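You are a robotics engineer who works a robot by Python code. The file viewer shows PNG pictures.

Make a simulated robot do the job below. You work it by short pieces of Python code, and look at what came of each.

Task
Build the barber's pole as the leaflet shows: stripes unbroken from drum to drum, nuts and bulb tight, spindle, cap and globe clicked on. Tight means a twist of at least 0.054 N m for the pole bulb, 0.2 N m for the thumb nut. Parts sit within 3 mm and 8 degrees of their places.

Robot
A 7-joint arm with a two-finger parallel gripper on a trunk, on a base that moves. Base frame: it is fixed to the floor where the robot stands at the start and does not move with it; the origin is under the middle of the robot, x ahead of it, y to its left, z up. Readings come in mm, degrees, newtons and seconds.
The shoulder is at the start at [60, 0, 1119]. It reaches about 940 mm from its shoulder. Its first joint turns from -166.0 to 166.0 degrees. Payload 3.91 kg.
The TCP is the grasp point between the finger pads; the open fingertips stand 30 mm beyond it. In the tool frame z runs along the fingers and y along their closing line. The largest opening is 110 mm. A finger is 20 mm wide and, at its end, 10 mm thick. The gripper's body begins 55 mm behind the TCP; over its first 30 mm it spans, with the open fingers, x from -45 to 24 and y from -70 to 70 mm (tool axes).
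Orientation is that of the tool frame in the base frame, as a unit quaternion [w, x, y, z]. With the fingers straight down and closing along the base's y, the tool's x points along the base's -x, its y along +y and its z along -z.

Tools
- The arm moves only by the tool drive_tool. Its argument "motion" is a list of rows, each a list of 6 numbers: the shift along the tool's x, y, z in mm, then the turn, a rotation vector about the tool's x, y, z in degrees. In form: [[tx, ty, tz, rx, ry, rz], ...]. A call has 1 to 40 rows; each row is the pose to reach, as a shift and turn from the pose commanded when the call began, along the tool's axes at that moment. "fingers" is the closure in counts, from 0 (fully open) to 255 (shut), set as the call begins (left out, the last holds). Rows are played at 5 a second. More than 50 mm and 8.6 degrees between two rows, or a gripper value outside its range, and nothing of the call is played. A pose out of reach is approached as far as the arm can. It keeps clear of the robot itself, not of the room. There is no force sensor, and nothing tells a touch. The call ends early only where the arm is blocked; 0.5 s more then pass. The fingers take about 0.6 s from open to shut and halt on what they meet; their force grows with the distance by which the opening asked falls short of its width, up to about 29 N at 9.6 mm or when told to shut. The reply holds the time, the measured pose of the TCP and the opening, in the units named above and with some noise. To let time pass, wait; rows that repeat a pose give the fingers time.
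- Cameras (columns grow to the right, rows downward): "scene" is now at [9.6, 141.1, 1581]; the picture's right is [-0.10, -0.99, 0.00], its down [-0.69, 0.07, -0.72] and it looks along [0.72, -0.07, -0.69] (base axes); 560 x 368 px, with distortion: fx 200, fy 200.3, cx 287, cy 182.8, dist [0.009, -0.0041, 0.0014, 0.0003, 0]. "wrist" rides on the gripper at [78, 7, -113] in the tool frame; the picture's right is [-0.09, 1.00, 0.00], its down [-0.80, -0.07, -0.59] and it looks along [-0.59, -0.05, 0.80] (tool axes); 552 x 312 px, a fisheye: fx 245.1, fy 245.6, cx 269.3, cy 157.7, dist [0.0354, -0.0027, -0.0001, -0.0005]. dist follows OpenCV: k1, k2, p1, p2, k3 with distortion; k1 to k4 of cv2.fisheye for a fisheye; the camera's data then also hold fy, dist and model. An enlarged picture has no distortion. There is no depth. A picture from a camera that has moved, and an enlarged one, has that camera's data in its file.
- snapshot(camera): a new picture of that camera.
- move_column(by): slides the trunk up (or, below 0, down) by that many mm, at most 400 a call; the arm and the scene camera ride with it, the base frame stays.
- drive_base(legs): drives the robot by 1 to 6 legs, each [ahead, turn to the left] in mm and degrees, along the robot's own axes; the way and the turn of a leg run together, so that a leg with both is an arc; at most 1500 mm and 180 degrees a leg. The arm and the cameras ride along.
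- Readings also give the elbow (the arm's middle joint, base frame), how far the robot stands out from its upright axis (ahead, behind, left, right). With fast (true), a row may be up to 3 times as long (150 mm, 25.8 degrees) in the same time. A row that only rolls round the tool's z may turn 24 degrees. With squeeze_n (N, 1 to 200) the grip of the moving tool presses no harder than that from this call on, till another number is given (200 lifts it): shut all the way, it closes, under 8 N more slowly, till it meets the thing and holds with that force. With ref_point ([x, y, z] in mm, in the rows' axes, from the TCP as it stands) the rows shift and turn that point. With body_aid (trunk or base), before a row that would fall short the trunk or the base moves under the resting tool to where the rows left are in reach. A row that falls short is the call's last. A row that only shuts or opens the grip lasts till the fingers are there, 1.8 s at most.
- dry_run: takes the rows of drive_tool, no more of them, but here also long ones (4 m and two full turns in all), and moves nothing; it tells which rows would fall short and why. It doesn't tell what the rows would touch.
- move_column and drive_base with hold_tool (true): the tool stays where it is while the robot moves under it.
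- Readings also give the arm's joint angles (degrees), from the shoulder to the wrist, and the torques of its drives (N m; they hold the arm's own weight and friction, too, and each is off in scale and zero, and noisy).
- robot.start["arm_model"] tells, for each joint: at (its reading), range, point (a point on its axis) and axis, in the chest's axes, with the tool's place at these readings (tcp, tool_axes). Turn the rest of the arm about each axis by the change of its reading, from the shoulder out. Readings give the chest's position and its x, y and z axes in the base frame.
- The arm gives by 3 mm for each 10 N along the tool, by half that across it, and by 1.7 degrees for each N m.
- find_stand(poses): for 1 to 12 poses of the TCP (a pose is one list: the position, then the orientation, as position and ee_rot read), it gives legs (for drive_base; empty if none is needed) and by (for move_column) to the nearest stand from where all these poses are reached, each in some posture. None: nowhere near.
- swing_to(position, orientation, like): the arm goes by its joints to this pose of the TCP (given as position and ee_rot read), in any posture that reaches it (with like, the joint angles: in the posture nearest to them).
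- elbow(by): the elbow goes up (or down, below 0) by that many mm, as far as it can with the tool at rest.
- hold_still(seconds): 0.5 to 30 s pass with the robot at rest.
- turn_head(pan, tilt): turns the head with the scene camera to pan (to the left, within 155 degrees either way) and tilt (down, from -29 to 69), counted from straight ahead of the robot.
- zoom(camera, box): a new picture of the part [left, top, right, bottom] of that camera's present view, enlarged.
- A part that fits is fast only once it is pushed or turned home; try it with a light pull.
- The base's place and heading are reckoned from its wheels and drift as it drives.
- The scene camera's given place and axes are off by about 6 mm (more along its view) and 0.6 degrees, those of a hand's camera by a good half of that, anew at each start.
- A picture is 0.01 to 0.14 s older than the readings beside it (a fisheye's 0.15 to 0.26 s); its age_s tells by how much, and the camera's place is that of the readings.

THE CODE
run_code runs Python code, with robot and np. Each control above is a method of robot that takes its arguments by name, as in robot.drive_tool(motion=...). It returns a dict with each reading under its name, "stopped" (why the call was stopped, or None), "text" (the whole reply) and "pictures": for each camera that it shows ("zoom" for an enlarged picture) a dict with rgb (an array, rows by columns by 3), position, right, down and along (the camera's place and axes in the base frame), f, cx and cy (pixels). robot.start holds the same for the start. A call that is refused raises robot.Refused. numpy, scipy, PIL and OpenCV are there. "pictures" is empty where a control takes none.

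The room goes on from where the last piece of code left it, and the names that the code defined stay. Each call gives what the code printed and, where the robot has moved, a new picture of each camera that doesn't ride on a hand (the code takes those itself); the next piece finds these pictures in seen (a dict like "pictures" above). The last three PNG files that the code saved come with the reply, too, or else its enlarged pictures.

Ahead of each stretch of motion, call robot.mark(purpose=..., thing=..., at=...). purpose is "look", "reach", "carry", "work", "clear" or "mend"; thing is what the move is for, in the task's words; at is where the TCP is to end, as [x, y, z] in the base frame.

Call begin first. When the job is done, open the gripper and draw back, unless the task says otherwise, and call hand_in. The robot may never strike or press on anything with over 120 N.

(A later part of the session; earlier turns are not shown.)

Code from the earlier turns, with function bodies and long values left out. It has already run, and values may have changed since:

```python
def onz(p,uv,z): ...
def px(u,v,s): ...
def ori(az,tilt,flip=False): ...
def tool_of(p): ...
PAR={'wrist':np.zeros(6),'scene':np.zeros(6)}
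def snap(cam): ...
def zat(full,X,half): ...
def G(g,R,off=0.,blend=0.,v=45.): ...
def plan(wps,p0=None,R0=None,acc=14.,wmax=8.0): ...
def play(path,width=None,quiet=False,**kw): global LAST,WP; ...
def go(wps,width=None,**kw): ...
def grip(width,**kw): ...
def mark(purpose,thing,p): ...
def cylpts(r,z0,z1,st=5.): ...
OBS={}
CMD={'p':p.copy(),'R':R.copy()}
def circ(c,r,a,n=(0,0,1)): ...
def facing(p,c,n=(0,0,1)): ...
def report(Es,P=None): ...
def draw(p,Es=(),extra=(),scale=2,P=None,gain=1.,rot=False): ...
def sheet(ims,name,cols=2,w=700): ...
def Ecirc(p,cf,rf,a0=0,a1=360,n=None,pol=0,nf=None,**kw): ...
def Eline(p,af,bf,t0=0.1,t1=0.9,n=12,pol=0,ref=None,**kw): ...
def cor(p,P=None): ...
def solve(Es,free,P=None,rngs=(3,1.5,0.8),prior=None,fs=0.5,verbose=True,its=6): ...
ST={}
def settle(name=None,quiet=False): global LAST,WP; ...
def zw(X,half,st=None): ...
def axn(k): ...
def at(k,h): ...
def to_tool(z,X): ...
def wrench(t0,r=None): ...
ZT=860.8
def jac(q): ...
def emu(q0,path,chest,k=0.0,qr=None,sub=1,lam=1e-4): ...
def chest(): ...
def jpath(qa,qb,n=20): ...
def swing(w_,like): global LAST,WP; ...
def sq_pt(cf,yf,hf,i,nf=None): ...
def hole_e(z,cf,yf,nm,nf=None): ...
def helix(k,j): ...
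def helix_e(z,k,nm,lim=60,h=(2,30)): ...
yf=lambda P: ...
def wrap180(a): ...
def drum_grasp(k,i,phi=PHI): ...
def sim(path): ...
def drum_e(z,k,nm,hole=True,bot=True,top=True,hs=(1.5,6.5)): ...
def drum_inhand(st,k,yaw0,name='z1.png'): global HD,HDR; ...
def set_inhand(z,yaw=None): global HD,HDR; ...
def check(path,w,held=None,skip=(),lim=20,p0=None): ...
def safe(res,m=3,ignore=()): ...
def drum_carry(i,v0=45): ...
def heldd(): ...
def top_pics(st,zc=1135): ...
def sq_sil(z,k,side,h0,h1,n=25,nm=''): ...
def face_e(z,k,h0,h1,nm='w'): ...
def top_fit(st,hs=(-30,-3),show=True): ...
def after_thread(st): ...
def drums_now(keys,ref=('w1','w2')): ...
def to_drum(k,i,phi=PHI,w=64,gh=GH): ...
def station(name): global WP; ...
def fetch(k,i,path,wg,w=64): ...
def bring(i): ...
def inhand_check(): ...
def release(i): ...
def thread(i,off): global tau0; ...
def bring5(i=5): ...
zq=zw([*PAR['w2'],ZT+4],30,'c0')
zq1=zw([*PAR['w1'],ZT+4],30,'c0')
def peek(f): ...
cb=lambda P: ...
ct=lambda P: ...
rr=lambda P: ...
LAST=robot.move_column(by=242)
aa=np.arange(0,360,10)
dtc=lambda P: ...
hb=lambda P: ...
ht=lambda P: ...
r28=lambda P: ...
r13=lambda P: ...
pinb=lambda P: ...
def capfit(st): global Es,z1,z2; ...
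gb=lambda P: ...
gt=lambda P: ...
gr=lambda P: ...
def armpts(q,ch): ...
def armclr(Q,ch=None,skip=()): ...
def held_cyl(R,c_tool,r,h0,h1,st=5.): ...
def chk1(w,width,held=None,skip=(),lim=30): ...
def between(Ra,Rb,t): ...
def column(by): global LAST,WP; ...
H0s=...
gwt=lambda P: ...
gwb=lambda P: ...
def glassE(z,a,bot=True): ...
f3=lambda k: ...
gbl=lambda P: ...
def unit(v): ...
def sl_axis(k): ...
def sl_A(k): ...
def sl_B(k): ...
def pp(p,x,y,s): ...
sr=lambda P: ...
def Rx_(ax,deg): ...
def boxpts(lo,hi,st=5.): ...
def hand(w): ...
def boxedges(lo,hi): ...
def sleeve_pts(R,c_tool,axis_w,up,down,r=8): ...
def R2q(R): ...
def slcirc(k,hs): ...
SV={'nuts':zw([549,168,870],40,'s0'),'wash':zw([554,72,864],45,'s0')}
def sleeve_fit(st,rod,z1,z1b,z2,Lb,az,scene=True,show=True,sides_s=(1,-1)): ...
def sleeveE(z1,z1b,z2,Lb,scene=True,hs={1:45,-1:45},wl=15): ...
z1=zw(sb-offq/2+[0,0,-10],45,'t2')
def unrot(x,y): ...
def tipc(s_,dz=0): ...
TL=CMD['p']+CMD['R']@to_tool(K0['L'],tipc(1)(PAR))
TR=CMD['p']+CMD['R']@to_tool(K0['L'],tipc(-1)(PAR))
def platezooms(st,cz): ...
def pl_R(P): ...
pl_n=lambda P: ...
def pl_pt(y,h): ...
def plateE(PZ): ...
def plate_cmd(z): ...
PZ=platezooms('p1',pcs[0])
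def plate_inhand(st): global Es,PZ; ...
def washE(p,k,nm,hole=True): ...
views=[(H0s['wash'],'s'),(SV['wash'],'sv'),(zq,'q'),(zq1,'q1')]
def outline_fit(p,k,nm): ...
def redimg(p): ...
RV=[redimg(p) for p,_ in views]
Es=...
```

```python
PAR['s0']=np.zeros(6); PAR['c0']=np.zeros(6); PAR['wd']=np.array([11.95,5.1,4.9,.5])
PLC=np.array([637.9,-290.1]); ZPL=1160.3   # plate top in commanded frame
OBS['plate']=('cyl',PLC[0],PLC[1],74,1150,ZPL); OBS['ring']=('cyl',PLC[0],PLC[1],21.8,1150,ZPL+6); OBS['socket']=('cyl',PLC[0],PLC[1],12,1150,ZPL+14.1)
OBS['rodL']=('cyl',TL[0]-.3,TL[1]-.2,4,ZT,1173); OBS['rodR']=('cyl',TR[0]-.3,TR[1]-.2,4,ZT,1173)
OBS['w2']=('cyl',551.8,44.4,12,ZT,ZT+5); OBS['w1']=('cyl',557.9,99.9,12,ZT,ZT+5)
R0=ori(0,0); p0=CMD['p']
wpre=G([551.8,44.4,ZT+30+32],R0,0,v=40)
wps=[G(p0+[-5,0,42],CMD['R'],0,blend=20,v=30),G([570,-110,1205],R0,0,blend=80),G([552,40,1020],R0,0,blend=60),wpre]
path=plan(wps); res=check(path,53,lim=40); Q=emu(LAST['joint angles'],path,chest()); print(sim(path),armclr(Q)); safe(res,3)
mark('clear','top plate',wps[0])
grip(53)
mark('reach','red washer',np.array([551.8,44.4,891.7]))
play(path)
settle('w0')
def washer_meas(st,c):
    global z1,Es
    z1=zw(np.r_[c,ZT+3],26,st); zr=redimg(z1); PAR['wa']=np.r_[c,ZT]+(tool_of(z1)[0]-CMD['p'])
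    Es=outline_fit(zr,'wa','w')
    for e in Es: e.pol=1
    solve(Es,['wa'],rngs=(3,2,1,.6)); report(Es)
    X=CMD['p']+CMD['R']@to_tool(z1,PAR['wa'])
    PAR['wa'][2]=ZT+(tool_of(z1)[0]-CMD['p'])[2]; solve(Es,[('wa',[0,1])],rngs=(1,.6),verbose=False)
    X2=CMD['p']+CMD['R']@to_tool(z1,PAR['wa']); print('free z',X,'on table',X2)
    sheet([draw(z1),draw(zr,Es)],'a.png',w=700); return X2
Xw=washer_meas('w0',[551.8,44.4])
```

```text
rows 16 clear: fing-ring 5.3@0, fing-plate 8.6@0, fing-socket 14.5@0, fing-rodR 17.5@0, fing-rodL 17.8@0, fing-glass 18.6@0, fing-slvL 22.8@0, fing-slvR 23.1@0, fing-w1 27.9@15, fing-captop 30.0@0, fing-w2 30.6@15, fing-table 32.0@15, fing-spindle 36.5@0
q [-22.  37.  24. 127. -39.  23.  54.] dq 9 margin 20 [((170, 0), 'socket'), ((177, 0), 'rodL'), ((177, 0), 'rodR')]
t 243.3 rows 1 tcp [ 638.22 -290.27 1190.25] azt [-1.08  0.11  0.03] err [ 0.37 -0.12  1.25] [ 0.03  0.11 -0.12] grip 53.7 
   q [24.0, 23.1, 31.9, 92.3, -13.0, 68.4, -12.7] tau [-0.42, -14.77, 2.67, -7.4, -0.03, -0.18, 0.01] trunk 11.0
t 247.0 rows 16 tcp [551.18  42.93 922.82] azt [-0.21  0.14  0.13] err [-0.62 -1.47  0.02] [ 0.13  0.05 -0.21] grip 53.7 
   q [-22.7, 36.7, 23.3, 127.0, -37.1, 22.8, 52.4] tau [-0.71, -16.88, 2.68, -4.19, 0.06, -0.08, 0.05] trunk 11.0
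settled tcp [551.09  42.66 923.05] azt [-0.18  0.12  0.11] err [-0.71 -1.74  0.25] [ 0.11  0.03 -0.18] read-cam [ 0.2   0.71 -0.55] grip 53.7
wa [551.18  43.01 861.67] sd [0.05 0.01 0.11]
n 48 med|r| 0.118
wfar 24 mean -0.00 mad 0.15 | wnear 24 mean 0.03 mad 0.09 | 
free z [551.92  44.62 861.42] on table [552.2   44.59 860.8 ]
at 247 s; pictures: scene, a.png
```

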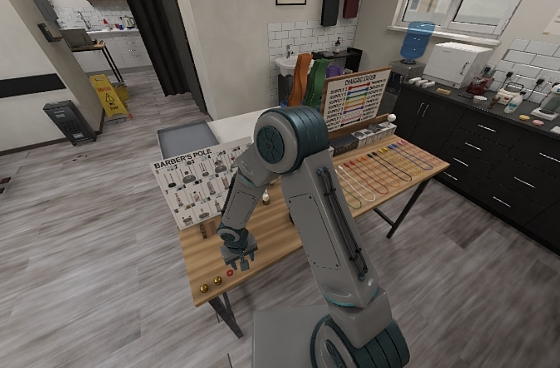

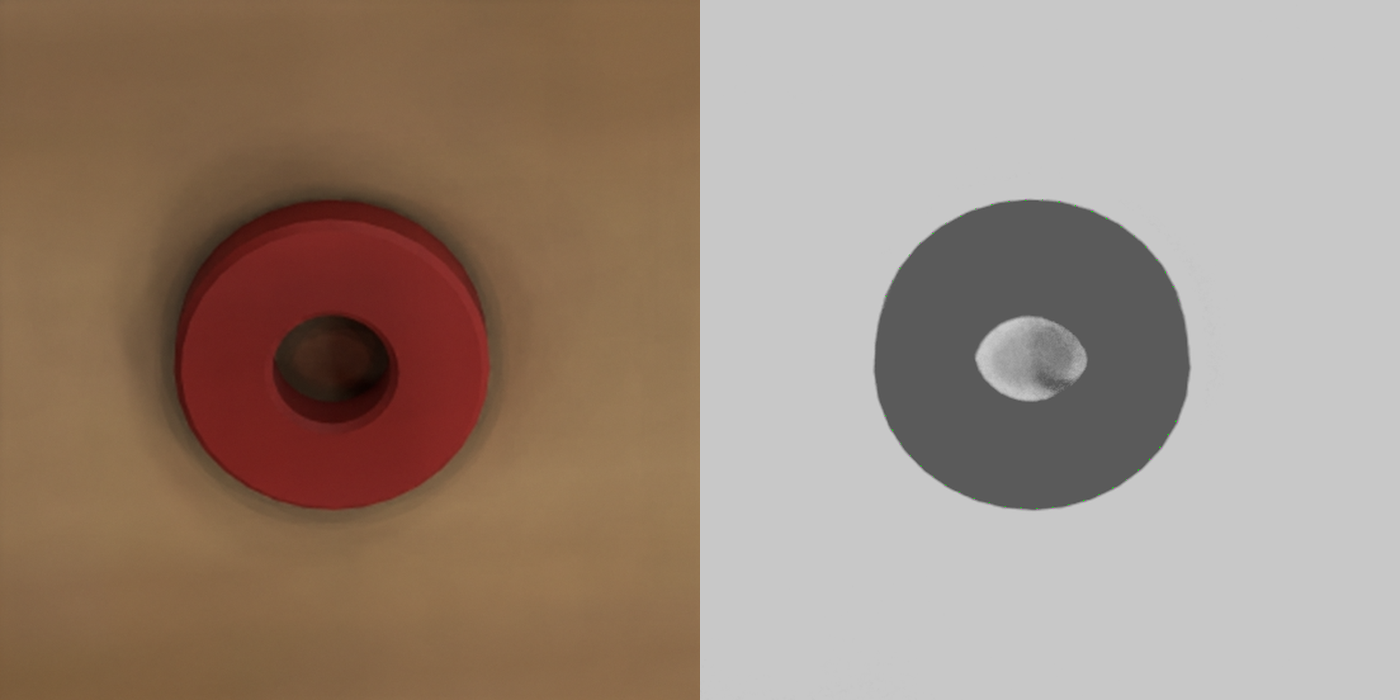

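```python
NZ={'n2':zw([550.5,145.3,868],26,'w0'),'n1':zw([549,193.4,868],26,'w0')}
w=G([552.1,44.6,891.9],R0,0,v=14)
pa=plan([w]); res=check(pa,53,lim=20)
play(pa,34); tauW=np.array(LAST['joint torques'])
grip(0,squeeze_n=16); print(wrench(tauW))
def washer_inhand(st,show=True):
    global z1,Es
    station(st); cz=CMD['p']+CMD['R']@np.array([0,0,28.5]); z1=zw(cz,26,st); z1.pop('mask'); zr=redimg(z1); tp,tR=tool_of(z1)
    PAR['wh']=np.r_[tp+tR@[0,0,31.1],0,0]; a=facing(zr,cz)
    Es=[Ecirc(zr,at('wh',4.6),lambda P:11.95,a+125,a+235,n=24,nf=axn('wh'),thr=2,pol=1,name='far'),Ecirc(zr,at('wh',.5),lambda P:11.95,a-55,a+55,n=24,nf=axn('wh'),thr=2,pol=1,name='near'),
        Ecirc(z1,at('wh',5.1),lambda P:5.0,a+100,a+260,n=20,nf=axn('wh'),thr=1,name='h1'),Ecirc(zr,at('wh',4.6),lambda P:4.5,a-65,a+65,n=16,nf=axn('wh'),thr=2,pol=-1,name='h2')]
    Es=[Es[0],Es[1]]
    solve(Es,[('wh',[0,1,2])],rngs=(2,1,.6),verbose=False); report(Es)
    t=to_tool(z1,PAR['wh'][:3]); print('washer bottom centre in tool',t); return t
t=washer_inhand('w1st')
S=snap('scene'); z2=zat(S,[552,44.6,870],30)
sheet([draw(z1,Es,[circ(at('wh',5.1)(PAR),5,aa)]),draw(z2)],'a.png',w=800)
```

```text
rows 3 clear: fing-table 1.1@2, fing-w1 6.8@2, fing-w2 14.3@2
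t 248.4 rows 3 tcp [553.08  43.13 891.25] azt [-0.22  0.11  0.11] err [ 0.98 -1.47 -0.65] [ 0.11  0.03 -0.22] grip 34.8 
   q [-26.7, 40.7, 18.6, 126.2, -39.9, 18.8, 55.1] tau [-1.24, -17.58, 2.18, -3.4, -0.01, -0.13, 0.06] trunk 11.0
t 249.4 rows 1 tcp [553.23  43.37 891.17] azt [-0.22  0.09  0.09] err [ 1.13 -1.23 -0.73] [ 0.09  0.01 -0.22] grip 23.4 
   q [-26.8, 40.7, 18.6, 126.1, -39.9, 18.8, 55.1] tau [-0.34, -16.96, 2.84, -4.17, 0.0, -0.1, 0.08] trunk 11.0
(array([-2.06, -0.24,  0.57]), array([-0.01, -0.47,  0.02]))
far 24 mean 0.05 mad 0.09 | near 24 mean -0.03 mad 0.15 | 
washer bottom centre in tool [ 0.88 -0.11 30.54]
at 249 s; pictures: scene, a.png
```

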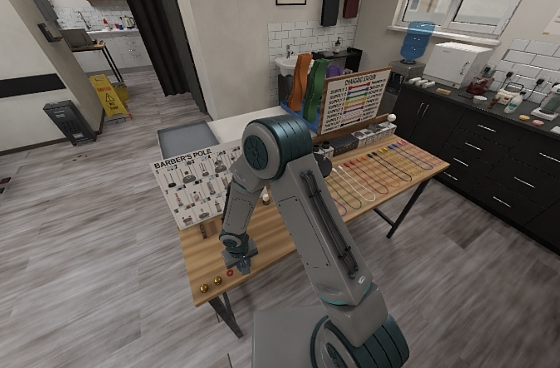

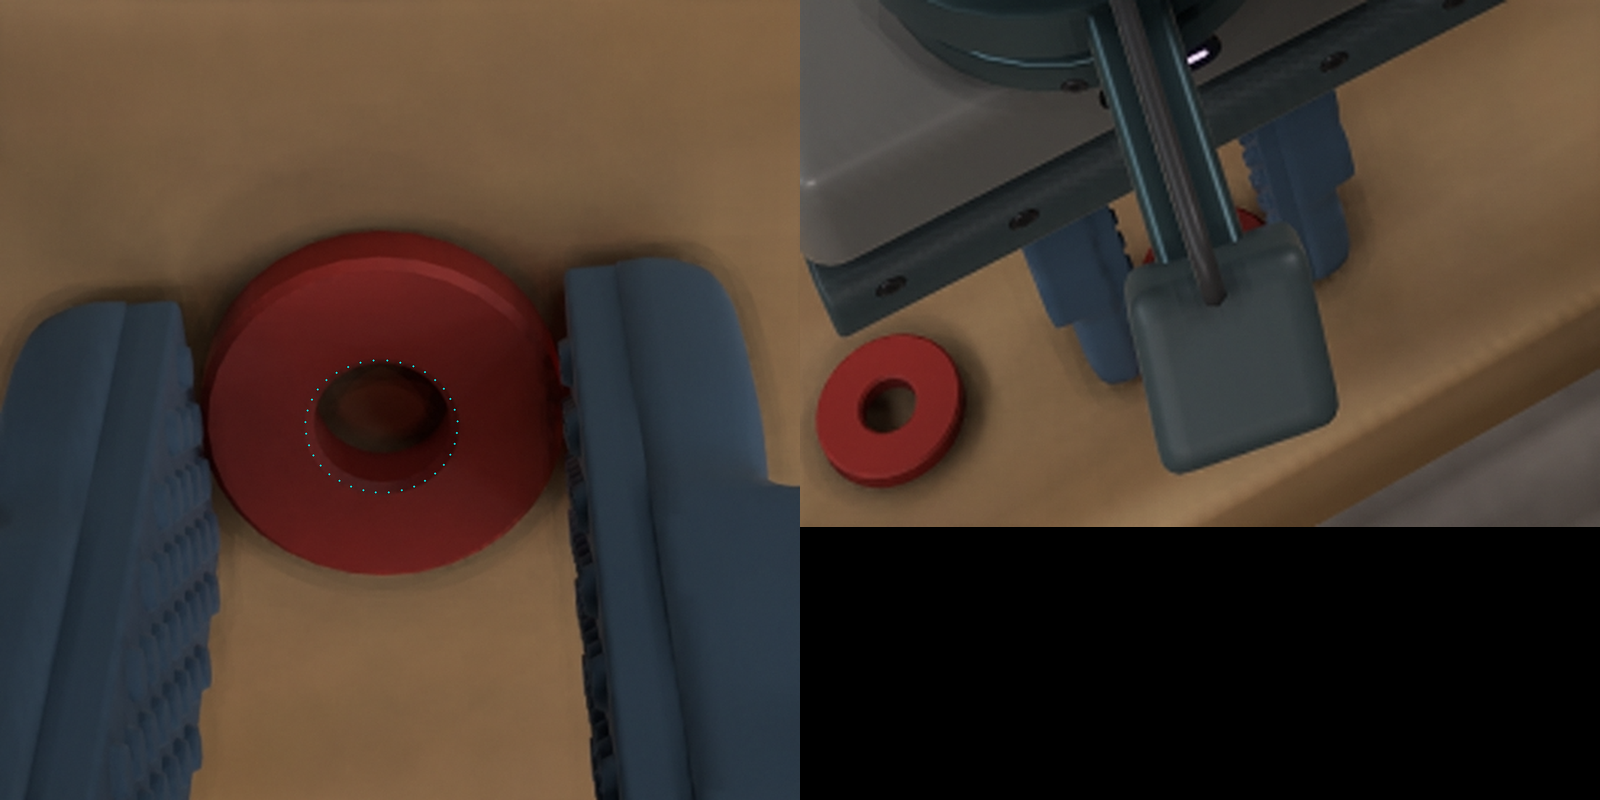

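```python
Rd=ori(-1,0)
def carry_small(tip,t,gap,held,width,skip,Rt=None):
    Rt=Rd if Rt is None else Rt; p0=CMD['p']
    wst=G(np.r_[tip[:2],tip[2]+gap],Rt,t,v=25)
    wps=[G([p0[0]+3,p0[1]-5,1040],CMD['R'],0,blend=70,v=45),G([585,max(tip[1]+110,-150),1235],Rt,0,blend=80),G(wst['p']+[0,0,22],Rt,0,blend=18,v=40),wst]
    path=plan(wps); res=check(path,width,held,skip=skip,lim=25); Q=emu(LAST['joint angles'],path,chest()); print(sim(path),armclr(Q))
    return path,res
heldW=cylpts(12,25.5,31)
path,res=carry_small(TR,t,8,heldW,24,('w2',)); safe(res,6)
mark('carry','red washer',np.r_[TR[:2],ZPL+30.8])
play(path)
settle('w2st')
def tip_scene(tip,st):
    S=snap('scene'); z=zat(S,tip+[0,0,4],26); z['st']=st+'s'; z['piv']=np.array(tip); PAR[st+'s']=np.zeros(6); return z
z2=tip_scene(TR,'w2st'); t2=washer_inhand('w2st')
ex=[circ(TR,3,aa),circ(TR-[0,0,12.4],4.76,aa),circ(CMD['p']+CMD['R']@t2,12,aa)]
sheet([draw(z1,Es,ex,gain=1.3),draw(z2,[],ex,gain=1.3)],'a.png',w=900)
```

```text
rows 18 clear: held-rodR 10.1@17, held-table 10.2@0, fing-table 11.2@0, fing-rodR 11.5@17, held-plate 20.1@17, fing-ring 20.6@17, fing-plate 21.1@17, fing-w1 22.5@0, fing-socket 24.8@17
q [ 28.  26.  31.  84. -14.  73. -19.] dq 8 margin 20 [((181, 0), 'w2'), ((182, 0), 'n2d'), ((183, 17), 'rodR')]
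t 253.5 rows 18 tcp [ 638.28 -348.41 1212.19] azt [-1.08  0.08 -0.02] err [ 0.08 -0.55  0.76] [-0.02  0.08 -0.08] grip 23.4 
   q [27.6, 26.2, 31.3, 83.9, -13.9, 73.7, -18.4] tau [-0.71, -17.83, 3.29, -8.45, 0.14, 0.04, 0.06] trunk 11.0
settled tcp [ 638.51 -348.58 1211.78] azt [-1.08  0.09  0.  ] err [ 0.3  -0.72  0.35] [ 0.01  0.09 -0.08] read-cam [-0.23 -0.06  0.02] grip 23.4
far 24 mean 0.02 mad 0.20 | near 24 mean 0.05 mad 0.39 | 
washer bottom centre in tool [ 1.12 -0.11 29.96]
at 254 s; pictures: scene, a.png
```

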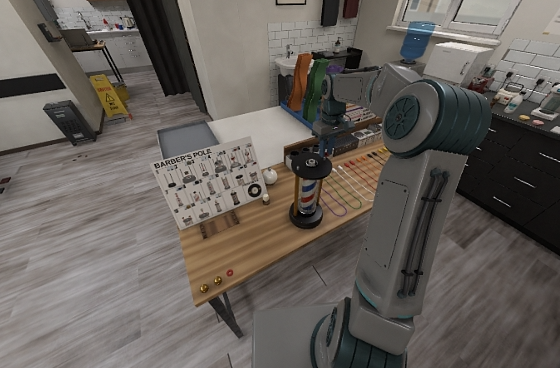

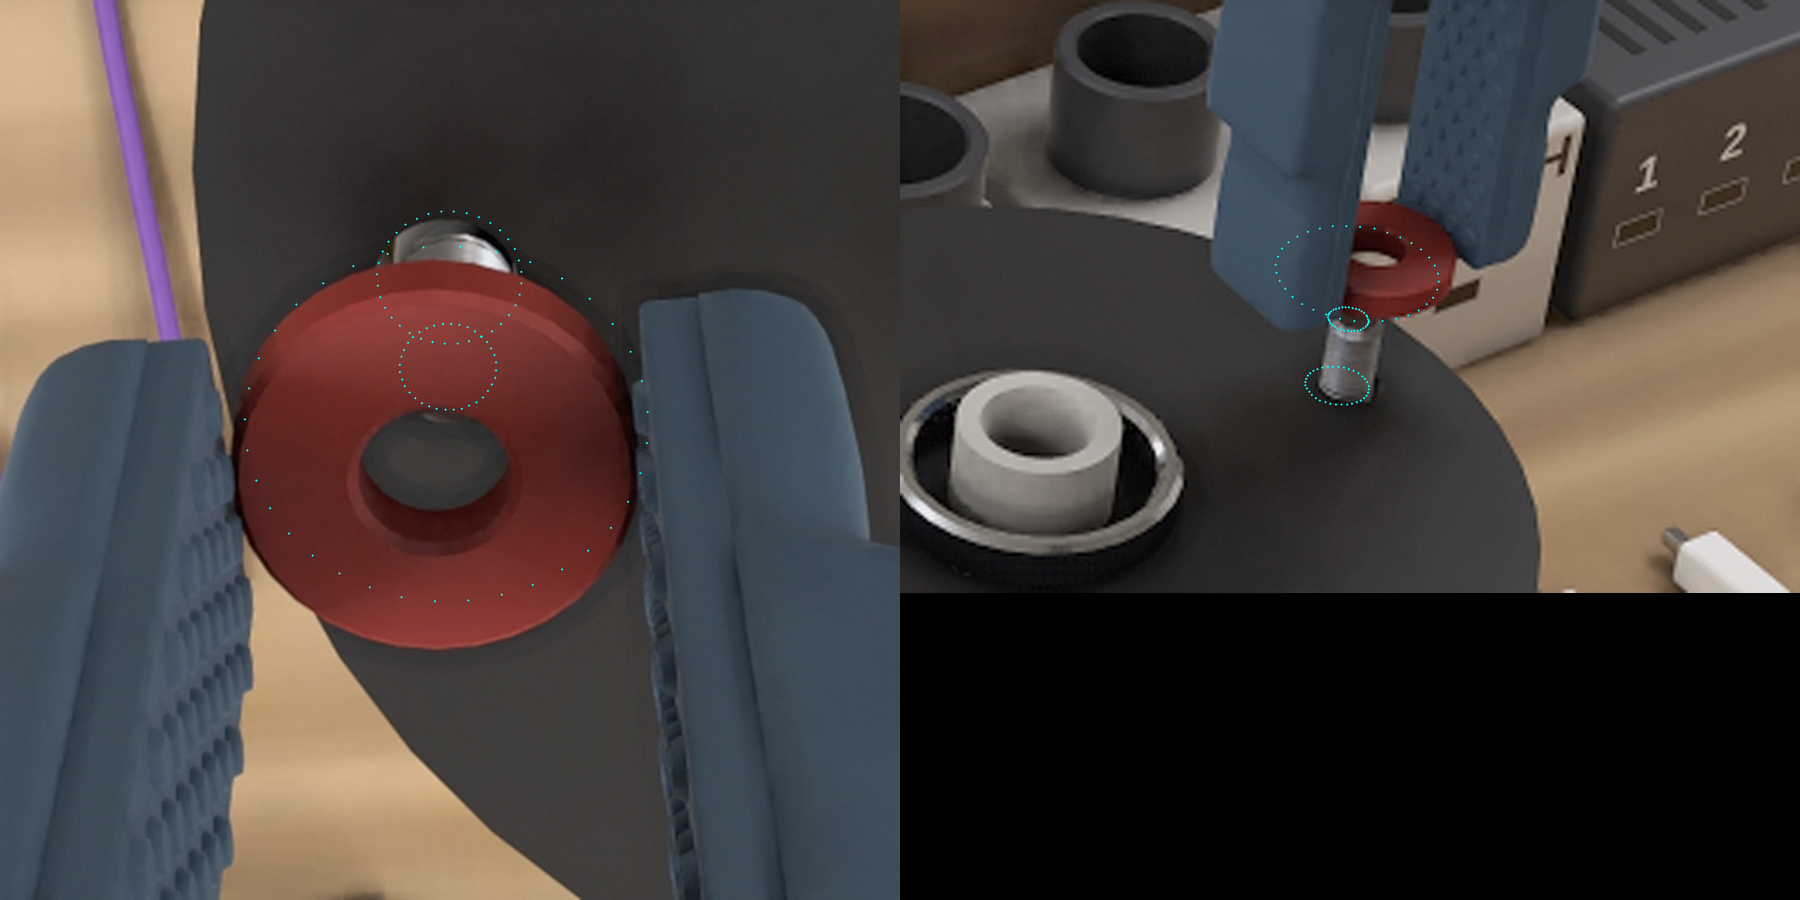

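```python
tauW=np.array(LAST['joint torques']); pq=CMD['p']+[0,0.85,0]
dz=(CMD['p'][2]-30.5)-ZPL; print(dz)
go([G(pq+[0,0,-5],CMD['R'],0,blend=2,v=5),G(pq+[0,0,-13],CMD['R'],0,v=4)]); print(wrench(tauW))
t3=washer_inhand('w3st'); z2=tip_scene(TR,'w3st')
sheet([draw(z1,Es,gain=1.3),draw(z2,gain=1.3)],'a.png',w=800)
```

```text
20.632328111977813
t 255.1 rows 4 tcp [ 637.65 -346.64 1198.91] azt [-1.11  0.06 -0.06] err [-0.55  0.37  0.48] [-0.06 -0.   -0.11] grip 23.4 
   q [27.5, 26.7, 31.0, 85.6, -14.1, 71.7, -18.1] tau [-0.6, -17.35, 2.89, -8.09, 0.03, -0.12, 0.07] trunk 11.0
(array([ 0.94, -0.47,  1.09]), array([0.15, 0.28, 0.06]))
far 24 mean -0.02 mad 0.22 | near 24 mean -0.00 mad 0.25 | 
washer bottom centre in tool [ 1.89 -0.02 28.68]
at 255 s; pictures: scene, a.png
```

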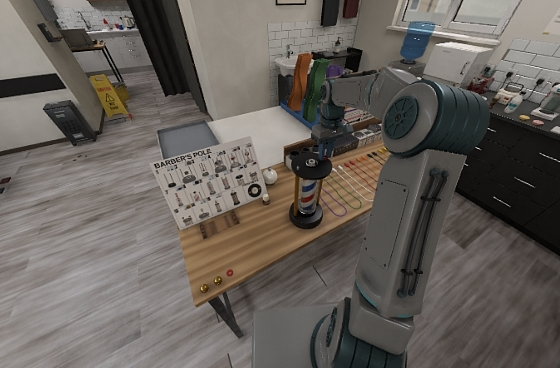

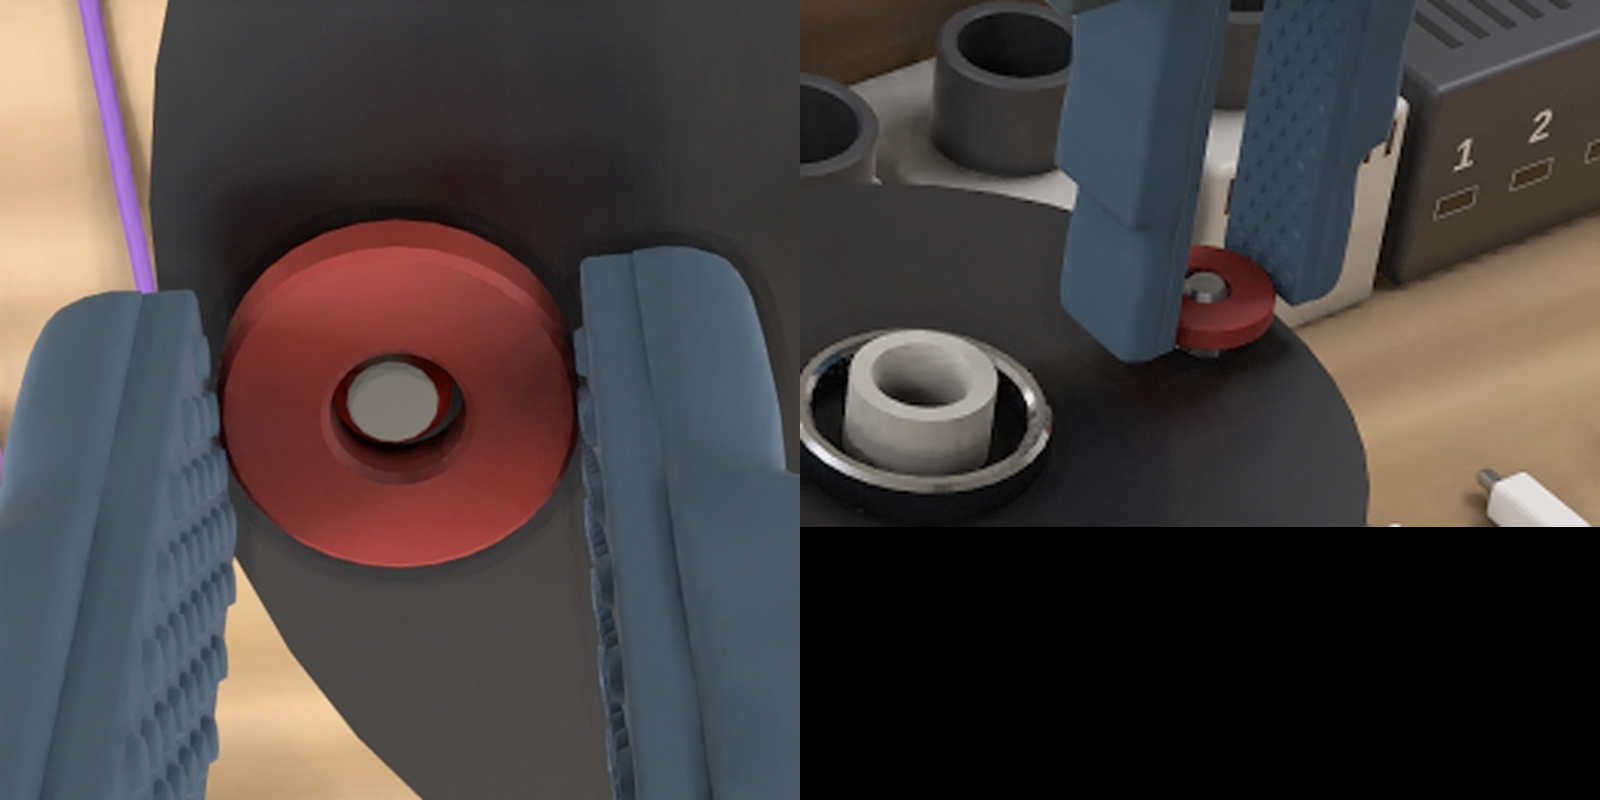

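```python
go([G(pq+[0,-0.3,-20.5],CMD['R'],0,v=4)]); print(wrench(tauW))
station('w4st'); za_=zw(np.r_[TR[:2],1165],26,'w4st')
p0=CMD['p']
OBS.pop('w2'); OBS['wR']=('cyl',TR[0],TR[1],12,ZPL,ZPL+5)
def to_table(c,zpre,Rt=None):
    Rt=ori(0,0) if Rt is None else Rt; p0=CMD['p']
    wpre=G(np.r_[c,zpre],Rt,0,v=40)
    wps=[G(p0+[-3,0,48],CMD['R'],0,blend=22,v=35),G([580,max(p0[1]+110,-140),1222],between(CMD['R'],Rt,.5),0,blend=80),G([c[0],c[1]-4,1020],Rt,0,blend=60),wpre]
    return plan(wps)
path=to_table([558.2,100.2],ZT+62); res=check(path,33,lim=25); Q=emu(LAST['joint angles'],path,chest()); print(sim(path),armclr(Q)); safe(res,3)
mark('clear','red washer',p0+[0,0,45])
grip(33,squeeze_n=200)
zb_=zw(np.r_[TR[:2],1165],26,'w4st')
mark('reach','red washer',np.array([558.2,100.2,891.9]))
play(path)
settle('x0')
Xw=washer_meas('x0',[558.2,100.2])
S=snap('scene'); z2=zat(S,[637.5,-290.5,1165],70)
sheet([draw(za_,gain=1.3),draw(zb_,gain=1.3),draw(z1),draw(z2,gain=1.3)],'a.png',w=700)
```

```text
t 255.8 rows 2 tcp [ 637.35 -346.24 1190.36] azt [-1.05  0.11 -0.03] err [-0.86  1.07 -0.57] [-0.03  0.11 -0.05] grip 23.4 
   q [27.4, 26.9, 30.9, 86.3, -14.3, 70.7, -17.9] tau [-0.54, -17.34, 2.69, -8.18, 0.09, -0.08, 0.0] trunk 11.0
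(array([ 1.05, -0.09,  0.85]), array([-0.01,  0.29, -0.01]))
rows 18 clear: fing-wR 7.1@0, fing-ring 10.2@0, fing-plate 10.9@0, fing-rodR 11.7@0, fing-n2d 13.1@17, fing-socket 18.7@0, fing-glass 20.9@0, fing-n2 21.3@17, fing-slvR 22.0@0
q [-28.  39.  27. 122. -39.  27.  60.] dq 9 margin 25 [((173, 0), 'rodR'), ((176, 0), 'socket'), ((181, 0), 'wR')]
t 256.4 rows 1 tcp [ 637.48 -346.19 1190.16] azt [-1.06  0.11 -0.03] err [-0.73  1.12 -0.77] [-0.02  0.11 -0.06] grip 33.6 
   q [27.4, 26.9, 30.9, 86.3, -14.3, 70.7, -17.9] tau [-0.54, -17.43, 2.82, -8.7, 0.05, -0.06, -0.01] trunk 11.0
t 260.4 rows 18 tcp [557.08  97.79 921.72] azt [-0.2   0.01  0.  ] err [-1.12 -2.41 -1.08] [ 0.   -0.01 -0.2 ] grip 33.6 
   q [-28.1, 39.3, 25.9, 121.9, -37.9, 26.8, 59.3] tau [-0.77, -18.02, 3.08, -4.34, 0.01, -0.13, 0.09] trunk 11.0
settled tcp [556.94  97.81 922.27] azt [-0.18  0.05  0.  ] err [-1.26 -2.39 -0.53] [ 0.   -0.05 -0.18] read-cam [1.37 1.44 0.73] grip 33.6
wa [556.51  97.66 860.62] sd [0.05 0.01 0.11]
n 48 med|r| 0.109
wfar 24 mean 0.05 mad 0.15 | wnear 24 mean 0.04 mad 0.09 | 
free z [557.71 100.05 861.15] on table [557.87 100.04 860.8 ]
at 261 s; pictures: scene, a.png
```

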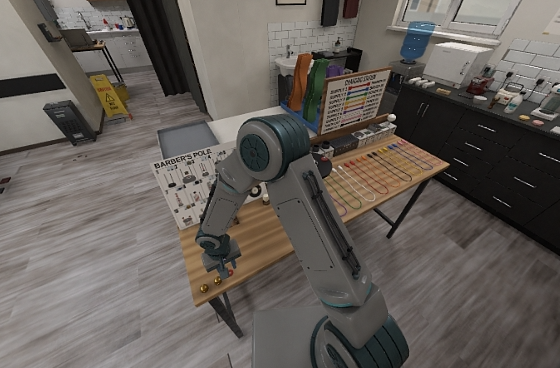

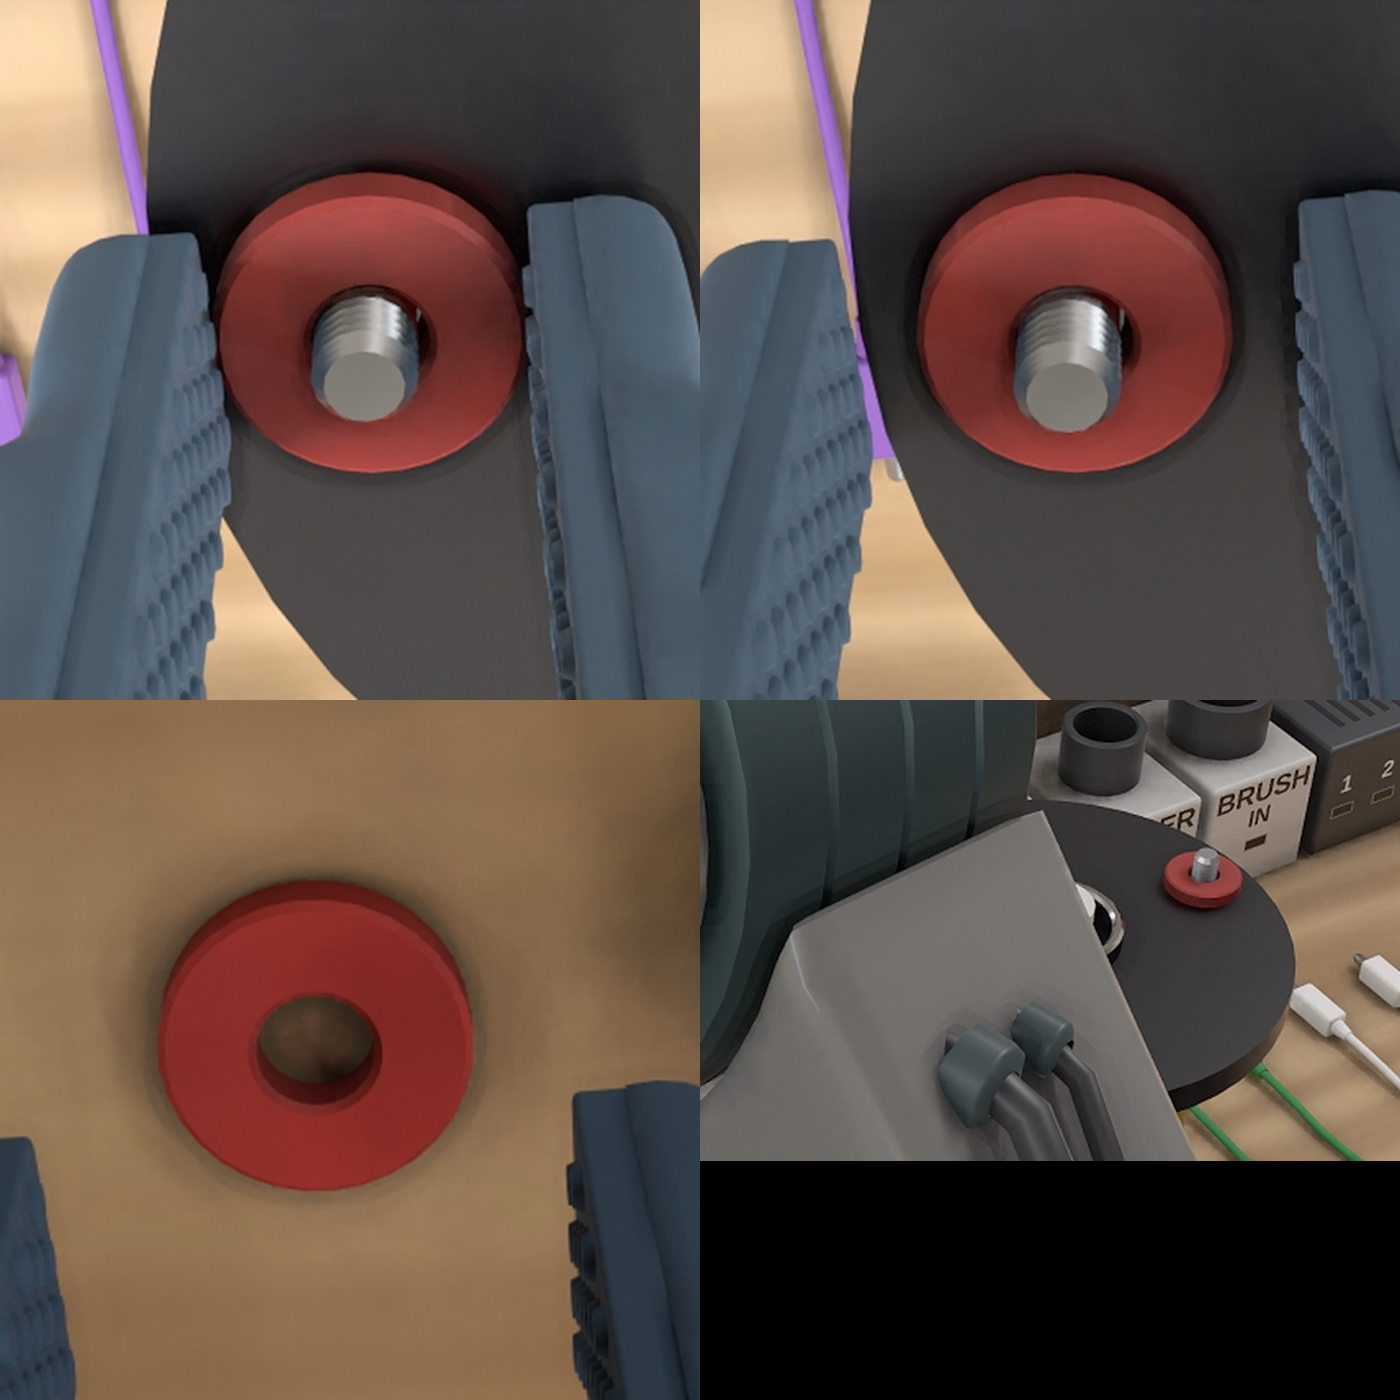

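```python
NZ2={'n2':zw([550.5,145.3,868],26,'x0'),'n1':zw([549,193.4,868],26,'x0')}
w=G([557.6,100.0,891.9],R0,0,v=14)
pa=plan([w]); res=check(pa,33.6,lim=20); safe(res,2.5,ignore=('fing-table',))
play(pa)
grip(0,squeeze_n=16)
t=washer_inhand('x1'); im0=draw(z1,Es)
assert 22<LAST['grip_width']<25 and abs(t[2]-30.8)<1.2
path,res=carry_small(TL,t,8,heldW,24,('w1',)); safe(res,6)
mark('carry','red washer',np.r_[TL[:2],ZPL+30.8])
play(path)
settle('x2')
z2=tip_scene(TL,'x2'); t2=washer_inhand('x2')
tp,tR=tool_of(z1); dl=tp-CMD['p']
ex=[circ(TL+dl,3,aa),circ(TL+dl-[0,0,12.4],4.76,aa),circ(TL+dl-[0,0,11],4.0,aa),circ(tp+tR@t+[0,0,.5],12,aa)]
sheet([draw(z1,Es,ex,gain=1.3),draw(z2,[],ex,gain=1.3)],'a.png',w=900)
```

```text
rows 3 clear: fing-table 1.1@2, fing-n2 3.4@1, fing-w1 4.7@2, fing-n2d 6.9@1
t 262.0 rows 3 tcp [556.87  98.61 891.69] azt [-0.14  0.05 -0.05] err [-0.73 -1.39 -0.21] [-0.05  0.01 -0.14] grip 33.6 
   q [-30.7, 43.2, 22.9, 121.4, -42.2, 23.4, 63.3] tau [-0.88, -18.17, 2.69, -4.03, -0.03, -0.13, 0.06] trunk 11.0
t 263.1 rows 1 tcp [557.3   98.77 891.29] azt [-0.13  0.11 -0.11] err [-0.3  -1.23 -0.61] [-0.11  0.02 -0.13] grip 23.5 
   q [-30.7, 43.3, 22.8, 121.3, -42.2, 23.4, 63.2] tau [-0.87, -18.38, 3.0, -4.35, 0.11, 0.02, 0.0] trunk 11.0
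far 24 mean 0.05 mad 0.12 | near 24 mean 0.02 mad 0.15 | 
washer bottom centre in tool [ 0.99  0.06 30.58]
rows 16 clear: fing-n2 8.7@0, held-rodL 10.1@15, held-table 10.5@0, fing-table 11.5@0, fing-rodL 11.7@15, fing-n2d 12.1@0, held-n2 19.5@0, held-plate 20.3@15, fing-ring 21.1@15, fing-plate 21.3@15, held-n2d 23.0@0
q [ 24.  20.  39.  95. -13.  70.  -6.] dq 8 margin 25 [((168, 0), 'n2d'), ((178, 0), 'n2'), ((180, 0), 'n1d')]
t 266.6 rows 16 tcp [ 639.23 -232.9  1211.11] azt [-1.08  0.12 -0.12] err [-1.05 -1.11 -0.45] [-0.12  0.01 -0.08] grip 23.5 
   q [23.2, 20.1, 38.0, 94.2, -13.1, 70.1, -5.8] tau [-0.65, -15.0, 2.88, -8.04, 0.09, -0.16, 0.05] trunk 11.0
settled tcp [ 638.99 -232.89 1211.3 ] azt [-1.1   0.11 -0.11] err [-1.28 -1.11 -0.26] [-0.11  0.01 -0.1 ] read-cam [1.46 1.1  1.  ] grip 23.5
far 24 mean -0.03 mad 0.32 | near 24 mean -0.04 mad 0.51 | 
washer bottom centre in tool [ 1.26 -0.04 29.93]
at 267 s; pictures: scene, a.png
```

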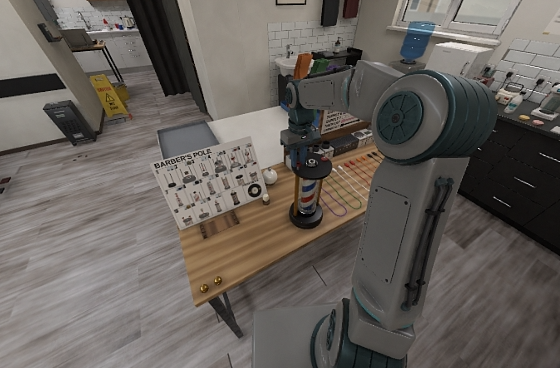

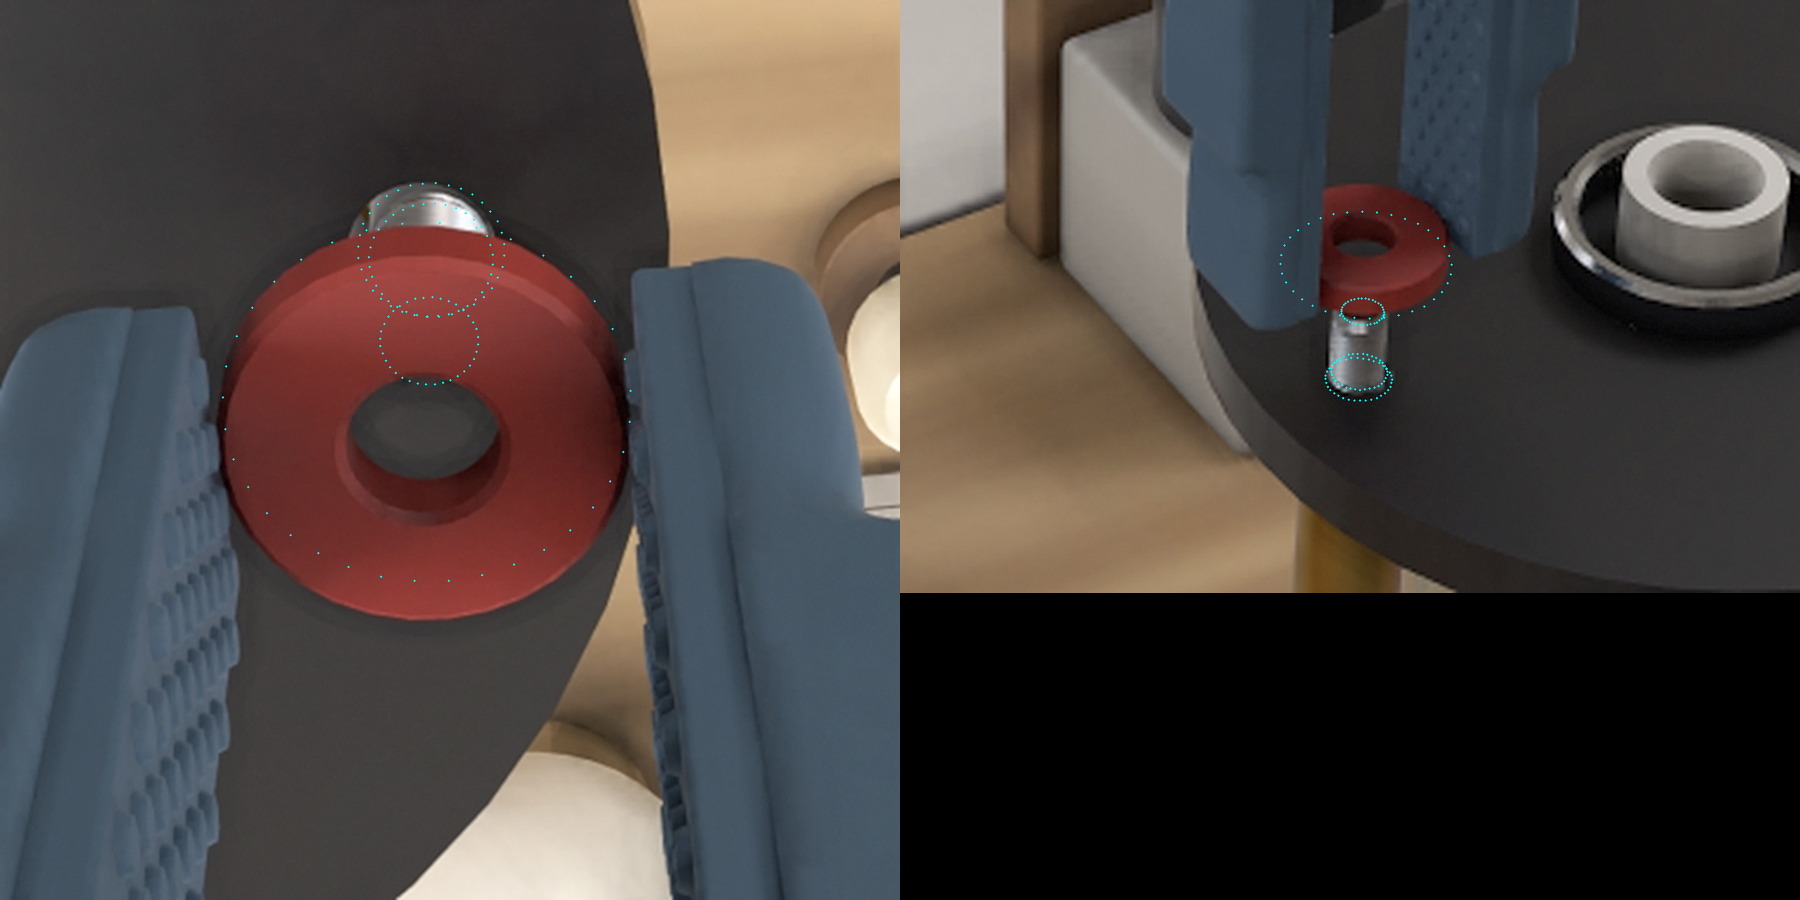

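```python
tauW=np.array(LAST['joint torques']); pq=CMD['p']+[-0.4,0,0]
dz=(CMD['p'][2]-30.58)-ZPL; print(dz)
go([G(pq+[0,0,-5],CMD['R'],0,blend=2,v=5),G(pq+[0,0,-dz-0.3],CMD['R'],0,v=4)]); print(wrench(tauW))
station('x3'); za_=zw(np.r_[TL[:2],1165],26,'x3'); z2=tip_scene(TL-[0,0,8],'x3')
sheet([draw(za_,gain=1.3),draw(z2,gain=1.3),draw(NZ2['n2']),draw(NZ2['n1']),draw(H0s['nuts']),draw(NZ['n2'])],'a.png',cols=3,w=620)
```

```text
20.680936310132438
t 268.6 rows 6 tcp [ 639.07 -230.64 1191.08] azt [-1.12  0.21 -0.2 ] err [-0.81  1.14  0.5 ] [-0.2   0.03 -0.12] grip 23.4 
   q [22.8, 20.9, 37.4, 96.5, -13.8, 67.2, -5.2] tau [-0.79, -14.09, 2.84, -8.2, 0.11, -0.03, -0.08] trunk 11.0
(array([-0.76,  0.05,  1.87]), array([-0.04, -0.08, -0.1 ]))
at 269 s; pictures: scene, a.png
```

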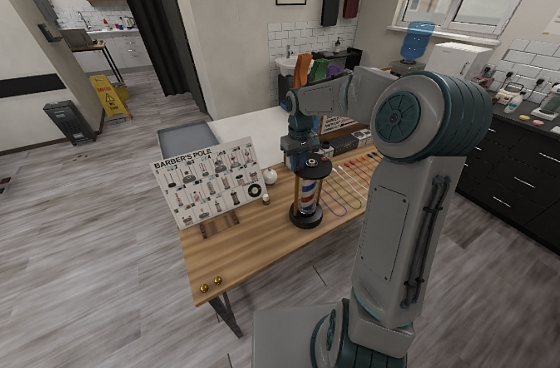

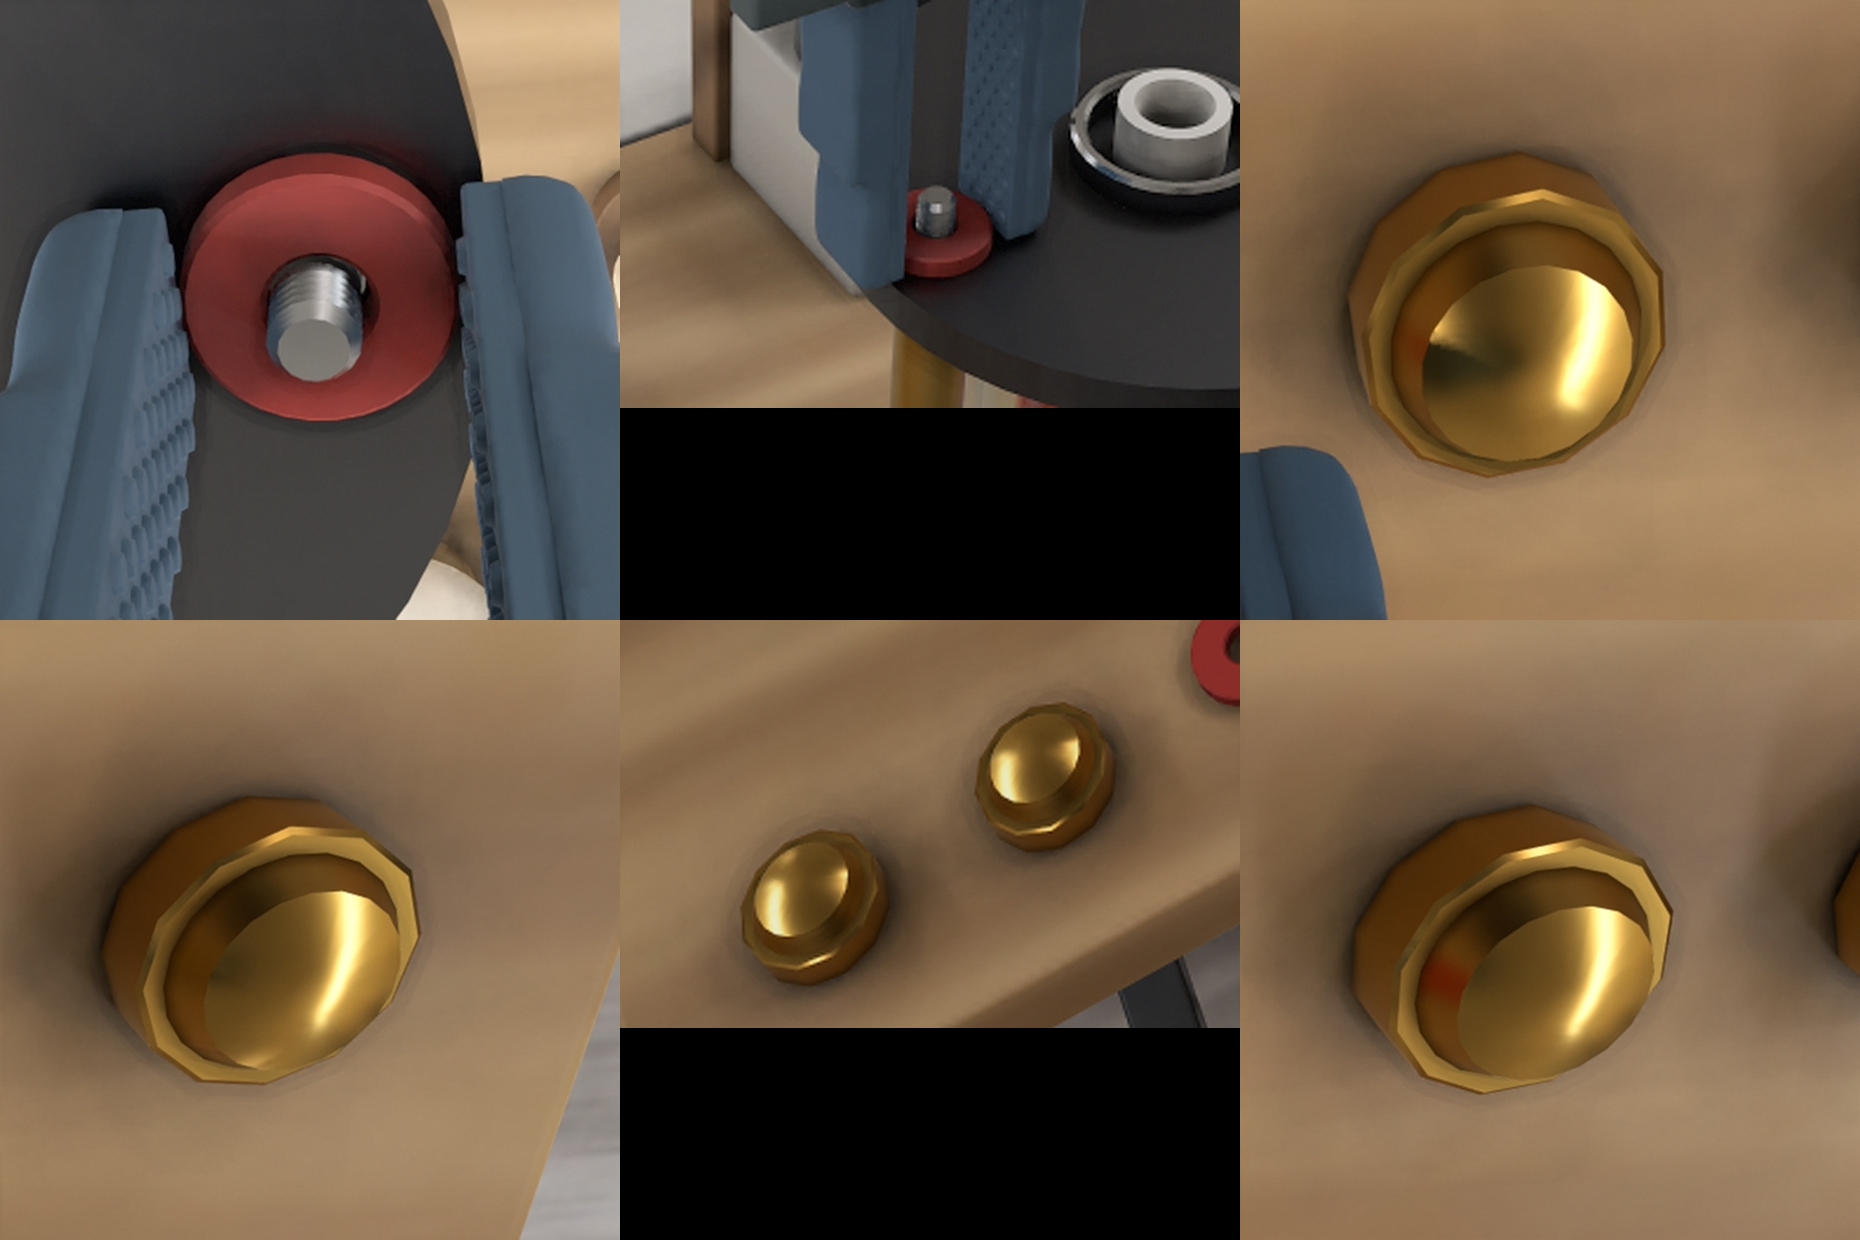

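```python
PAR['nd']=np.array([15.0,9.5,0.7,12.2,10.3,15.5])  # circumradius, body top, chamfer, dome foot r, dome shoulder r, shoulder height
def nut_v(k,i,h,dr=0):
    def f(P):
        x=P[k]; a=np.radians(x[3]+30*i); r=P['nd'][0]-dr
        return np.array([x[0]+r*np.cos(a),x[1]+r*np.sin(a),x[2]+(h(P) if callable(h) else h)])
    return f
def nut_pts(k):
    return [np.array([nut_v(k,i,h)(PAR) for i in range(12)]) for h in (0.7,PAR['nd'][1]-.7)]
# vertices clicked on the upper outer polygon in NZ2 views (620-px tiles)
s6=620/NZ2['n2']['rgb'].shape[1]
def clicks(p,pts,z): return np.array([onz(cor(p),px(x,y,s6),z) for x,y in pts])
for nm,p,pts in (('n2',NZ2['n2'],[(1541-1240,190),(1617-1240,208),(1662-1240,270),(1664-1240,345),(1630-1240,415),(1565-1240,464),(1488-1240,477),(1415-1240,457),(1372-1240,400),(1365-1240,330)]),
                 ('n1',NZ2['n1'],[(293,826-620),(365,832-620),(412,874-620),(420,938-620),(265,1085-620),(196,1080-620),(152,1045-620),(141,985-620)])):
    X=clicks(p,pts,869.3); A_=np.c_[2*X[:,:2],np.ones(len(X))]; s=np.linalg.lstsq(A_,(X[:,:2]**2).sum(1),rcond=None)[0]
    c=s[:2]; r=np.sqrt(s[2]+c@c); ang=np.degrees(np.arctan2(X[:,1]-c[1],X[:,0]-c[0])); ph=np.degrees(np.angle(np.exp(1j*np.radians(ang*12)).mean()))/12
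    print(nm,c,r,ph,(ang%30).round(0)); PAR[nm+'f']=np.r_[c,ZT,ph]
def nutE(p,k,nm,near=True,far=True):
    a=facing(p,PAR[k][:3]); Es=[]
    for i in range(12):
        d=(PAR[k][3]+30*i+15-a+180)%360-180
        if abs(d)<62 and near: Es.append(Eline(p,nut_v(k,i,.7),nut_v(k,i+1,.7),n=5,thr=2,name=nm+'b'))
        if abs(d)>(100 if far is True else far[0]) and far and (far is True or abs(d)<far[1]): Es.append(Eline(p,nut_v(k,i,lambda P:P['nd'][1]-.7),nut_v(k,i+1,lambda P:P['nd'][1]-.7),n=5,thr=2,name=nm+'t'))
        if abs(d)<75: Es.append(Eline(p,nut_v(k,i,lambda P:P['nd'][1]-.7),nut_v(k,i+1,lambda P:P['nd'][1]-.7),n=5,thr=2,name=nm+'u'))
    return Es
Es=nutE(NZ2['n2'],'n2f','a')+nutE(NZ2['n1'],'n1f','b',far=(100,150))
solve(Es,[('n2f',[0,1,3]),('n1f',[0,1,3]),('nd',[0,1])],rngs=(1.2,.8,.5))
for k in ('n2f','n1f'): print(k,ST['x0']['cmd']+ori(0,0)@to_tool(NZ2['n2'],PAR[k][:3]))
sheet([draw(NZ2['n2'],Es),draw(NZ2['n1'],Es)],'a.png',w=900)
```

```text
n2 [550.84 143.74] 13.626280873059278 -7.645687802405441 [24. 25. 23. 23. 23. 22. 22. 21. 20. 21.]
n1 [549.09 192.58] 13.523761388701583 5.870196932016211 [7. 7. 6. 5. 7. 5. 6. 5.]
n2f [550.7  143.45 860.8   -7.5 ] sd [0.02 0.02 0.26]
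n1f [548.76 192.09 860.8    7.56] sd [0.02 0.02 0.34]
nd [14.41 11.19  0.7  12.2  10.3  15.5 ] sd [0.01 0.04]
n 133 med|r| 0.666
n2f [551.75 145.82 861.33]
n1f [549.67 194.46 861.33]
at 269 s; pictures: a.png
```

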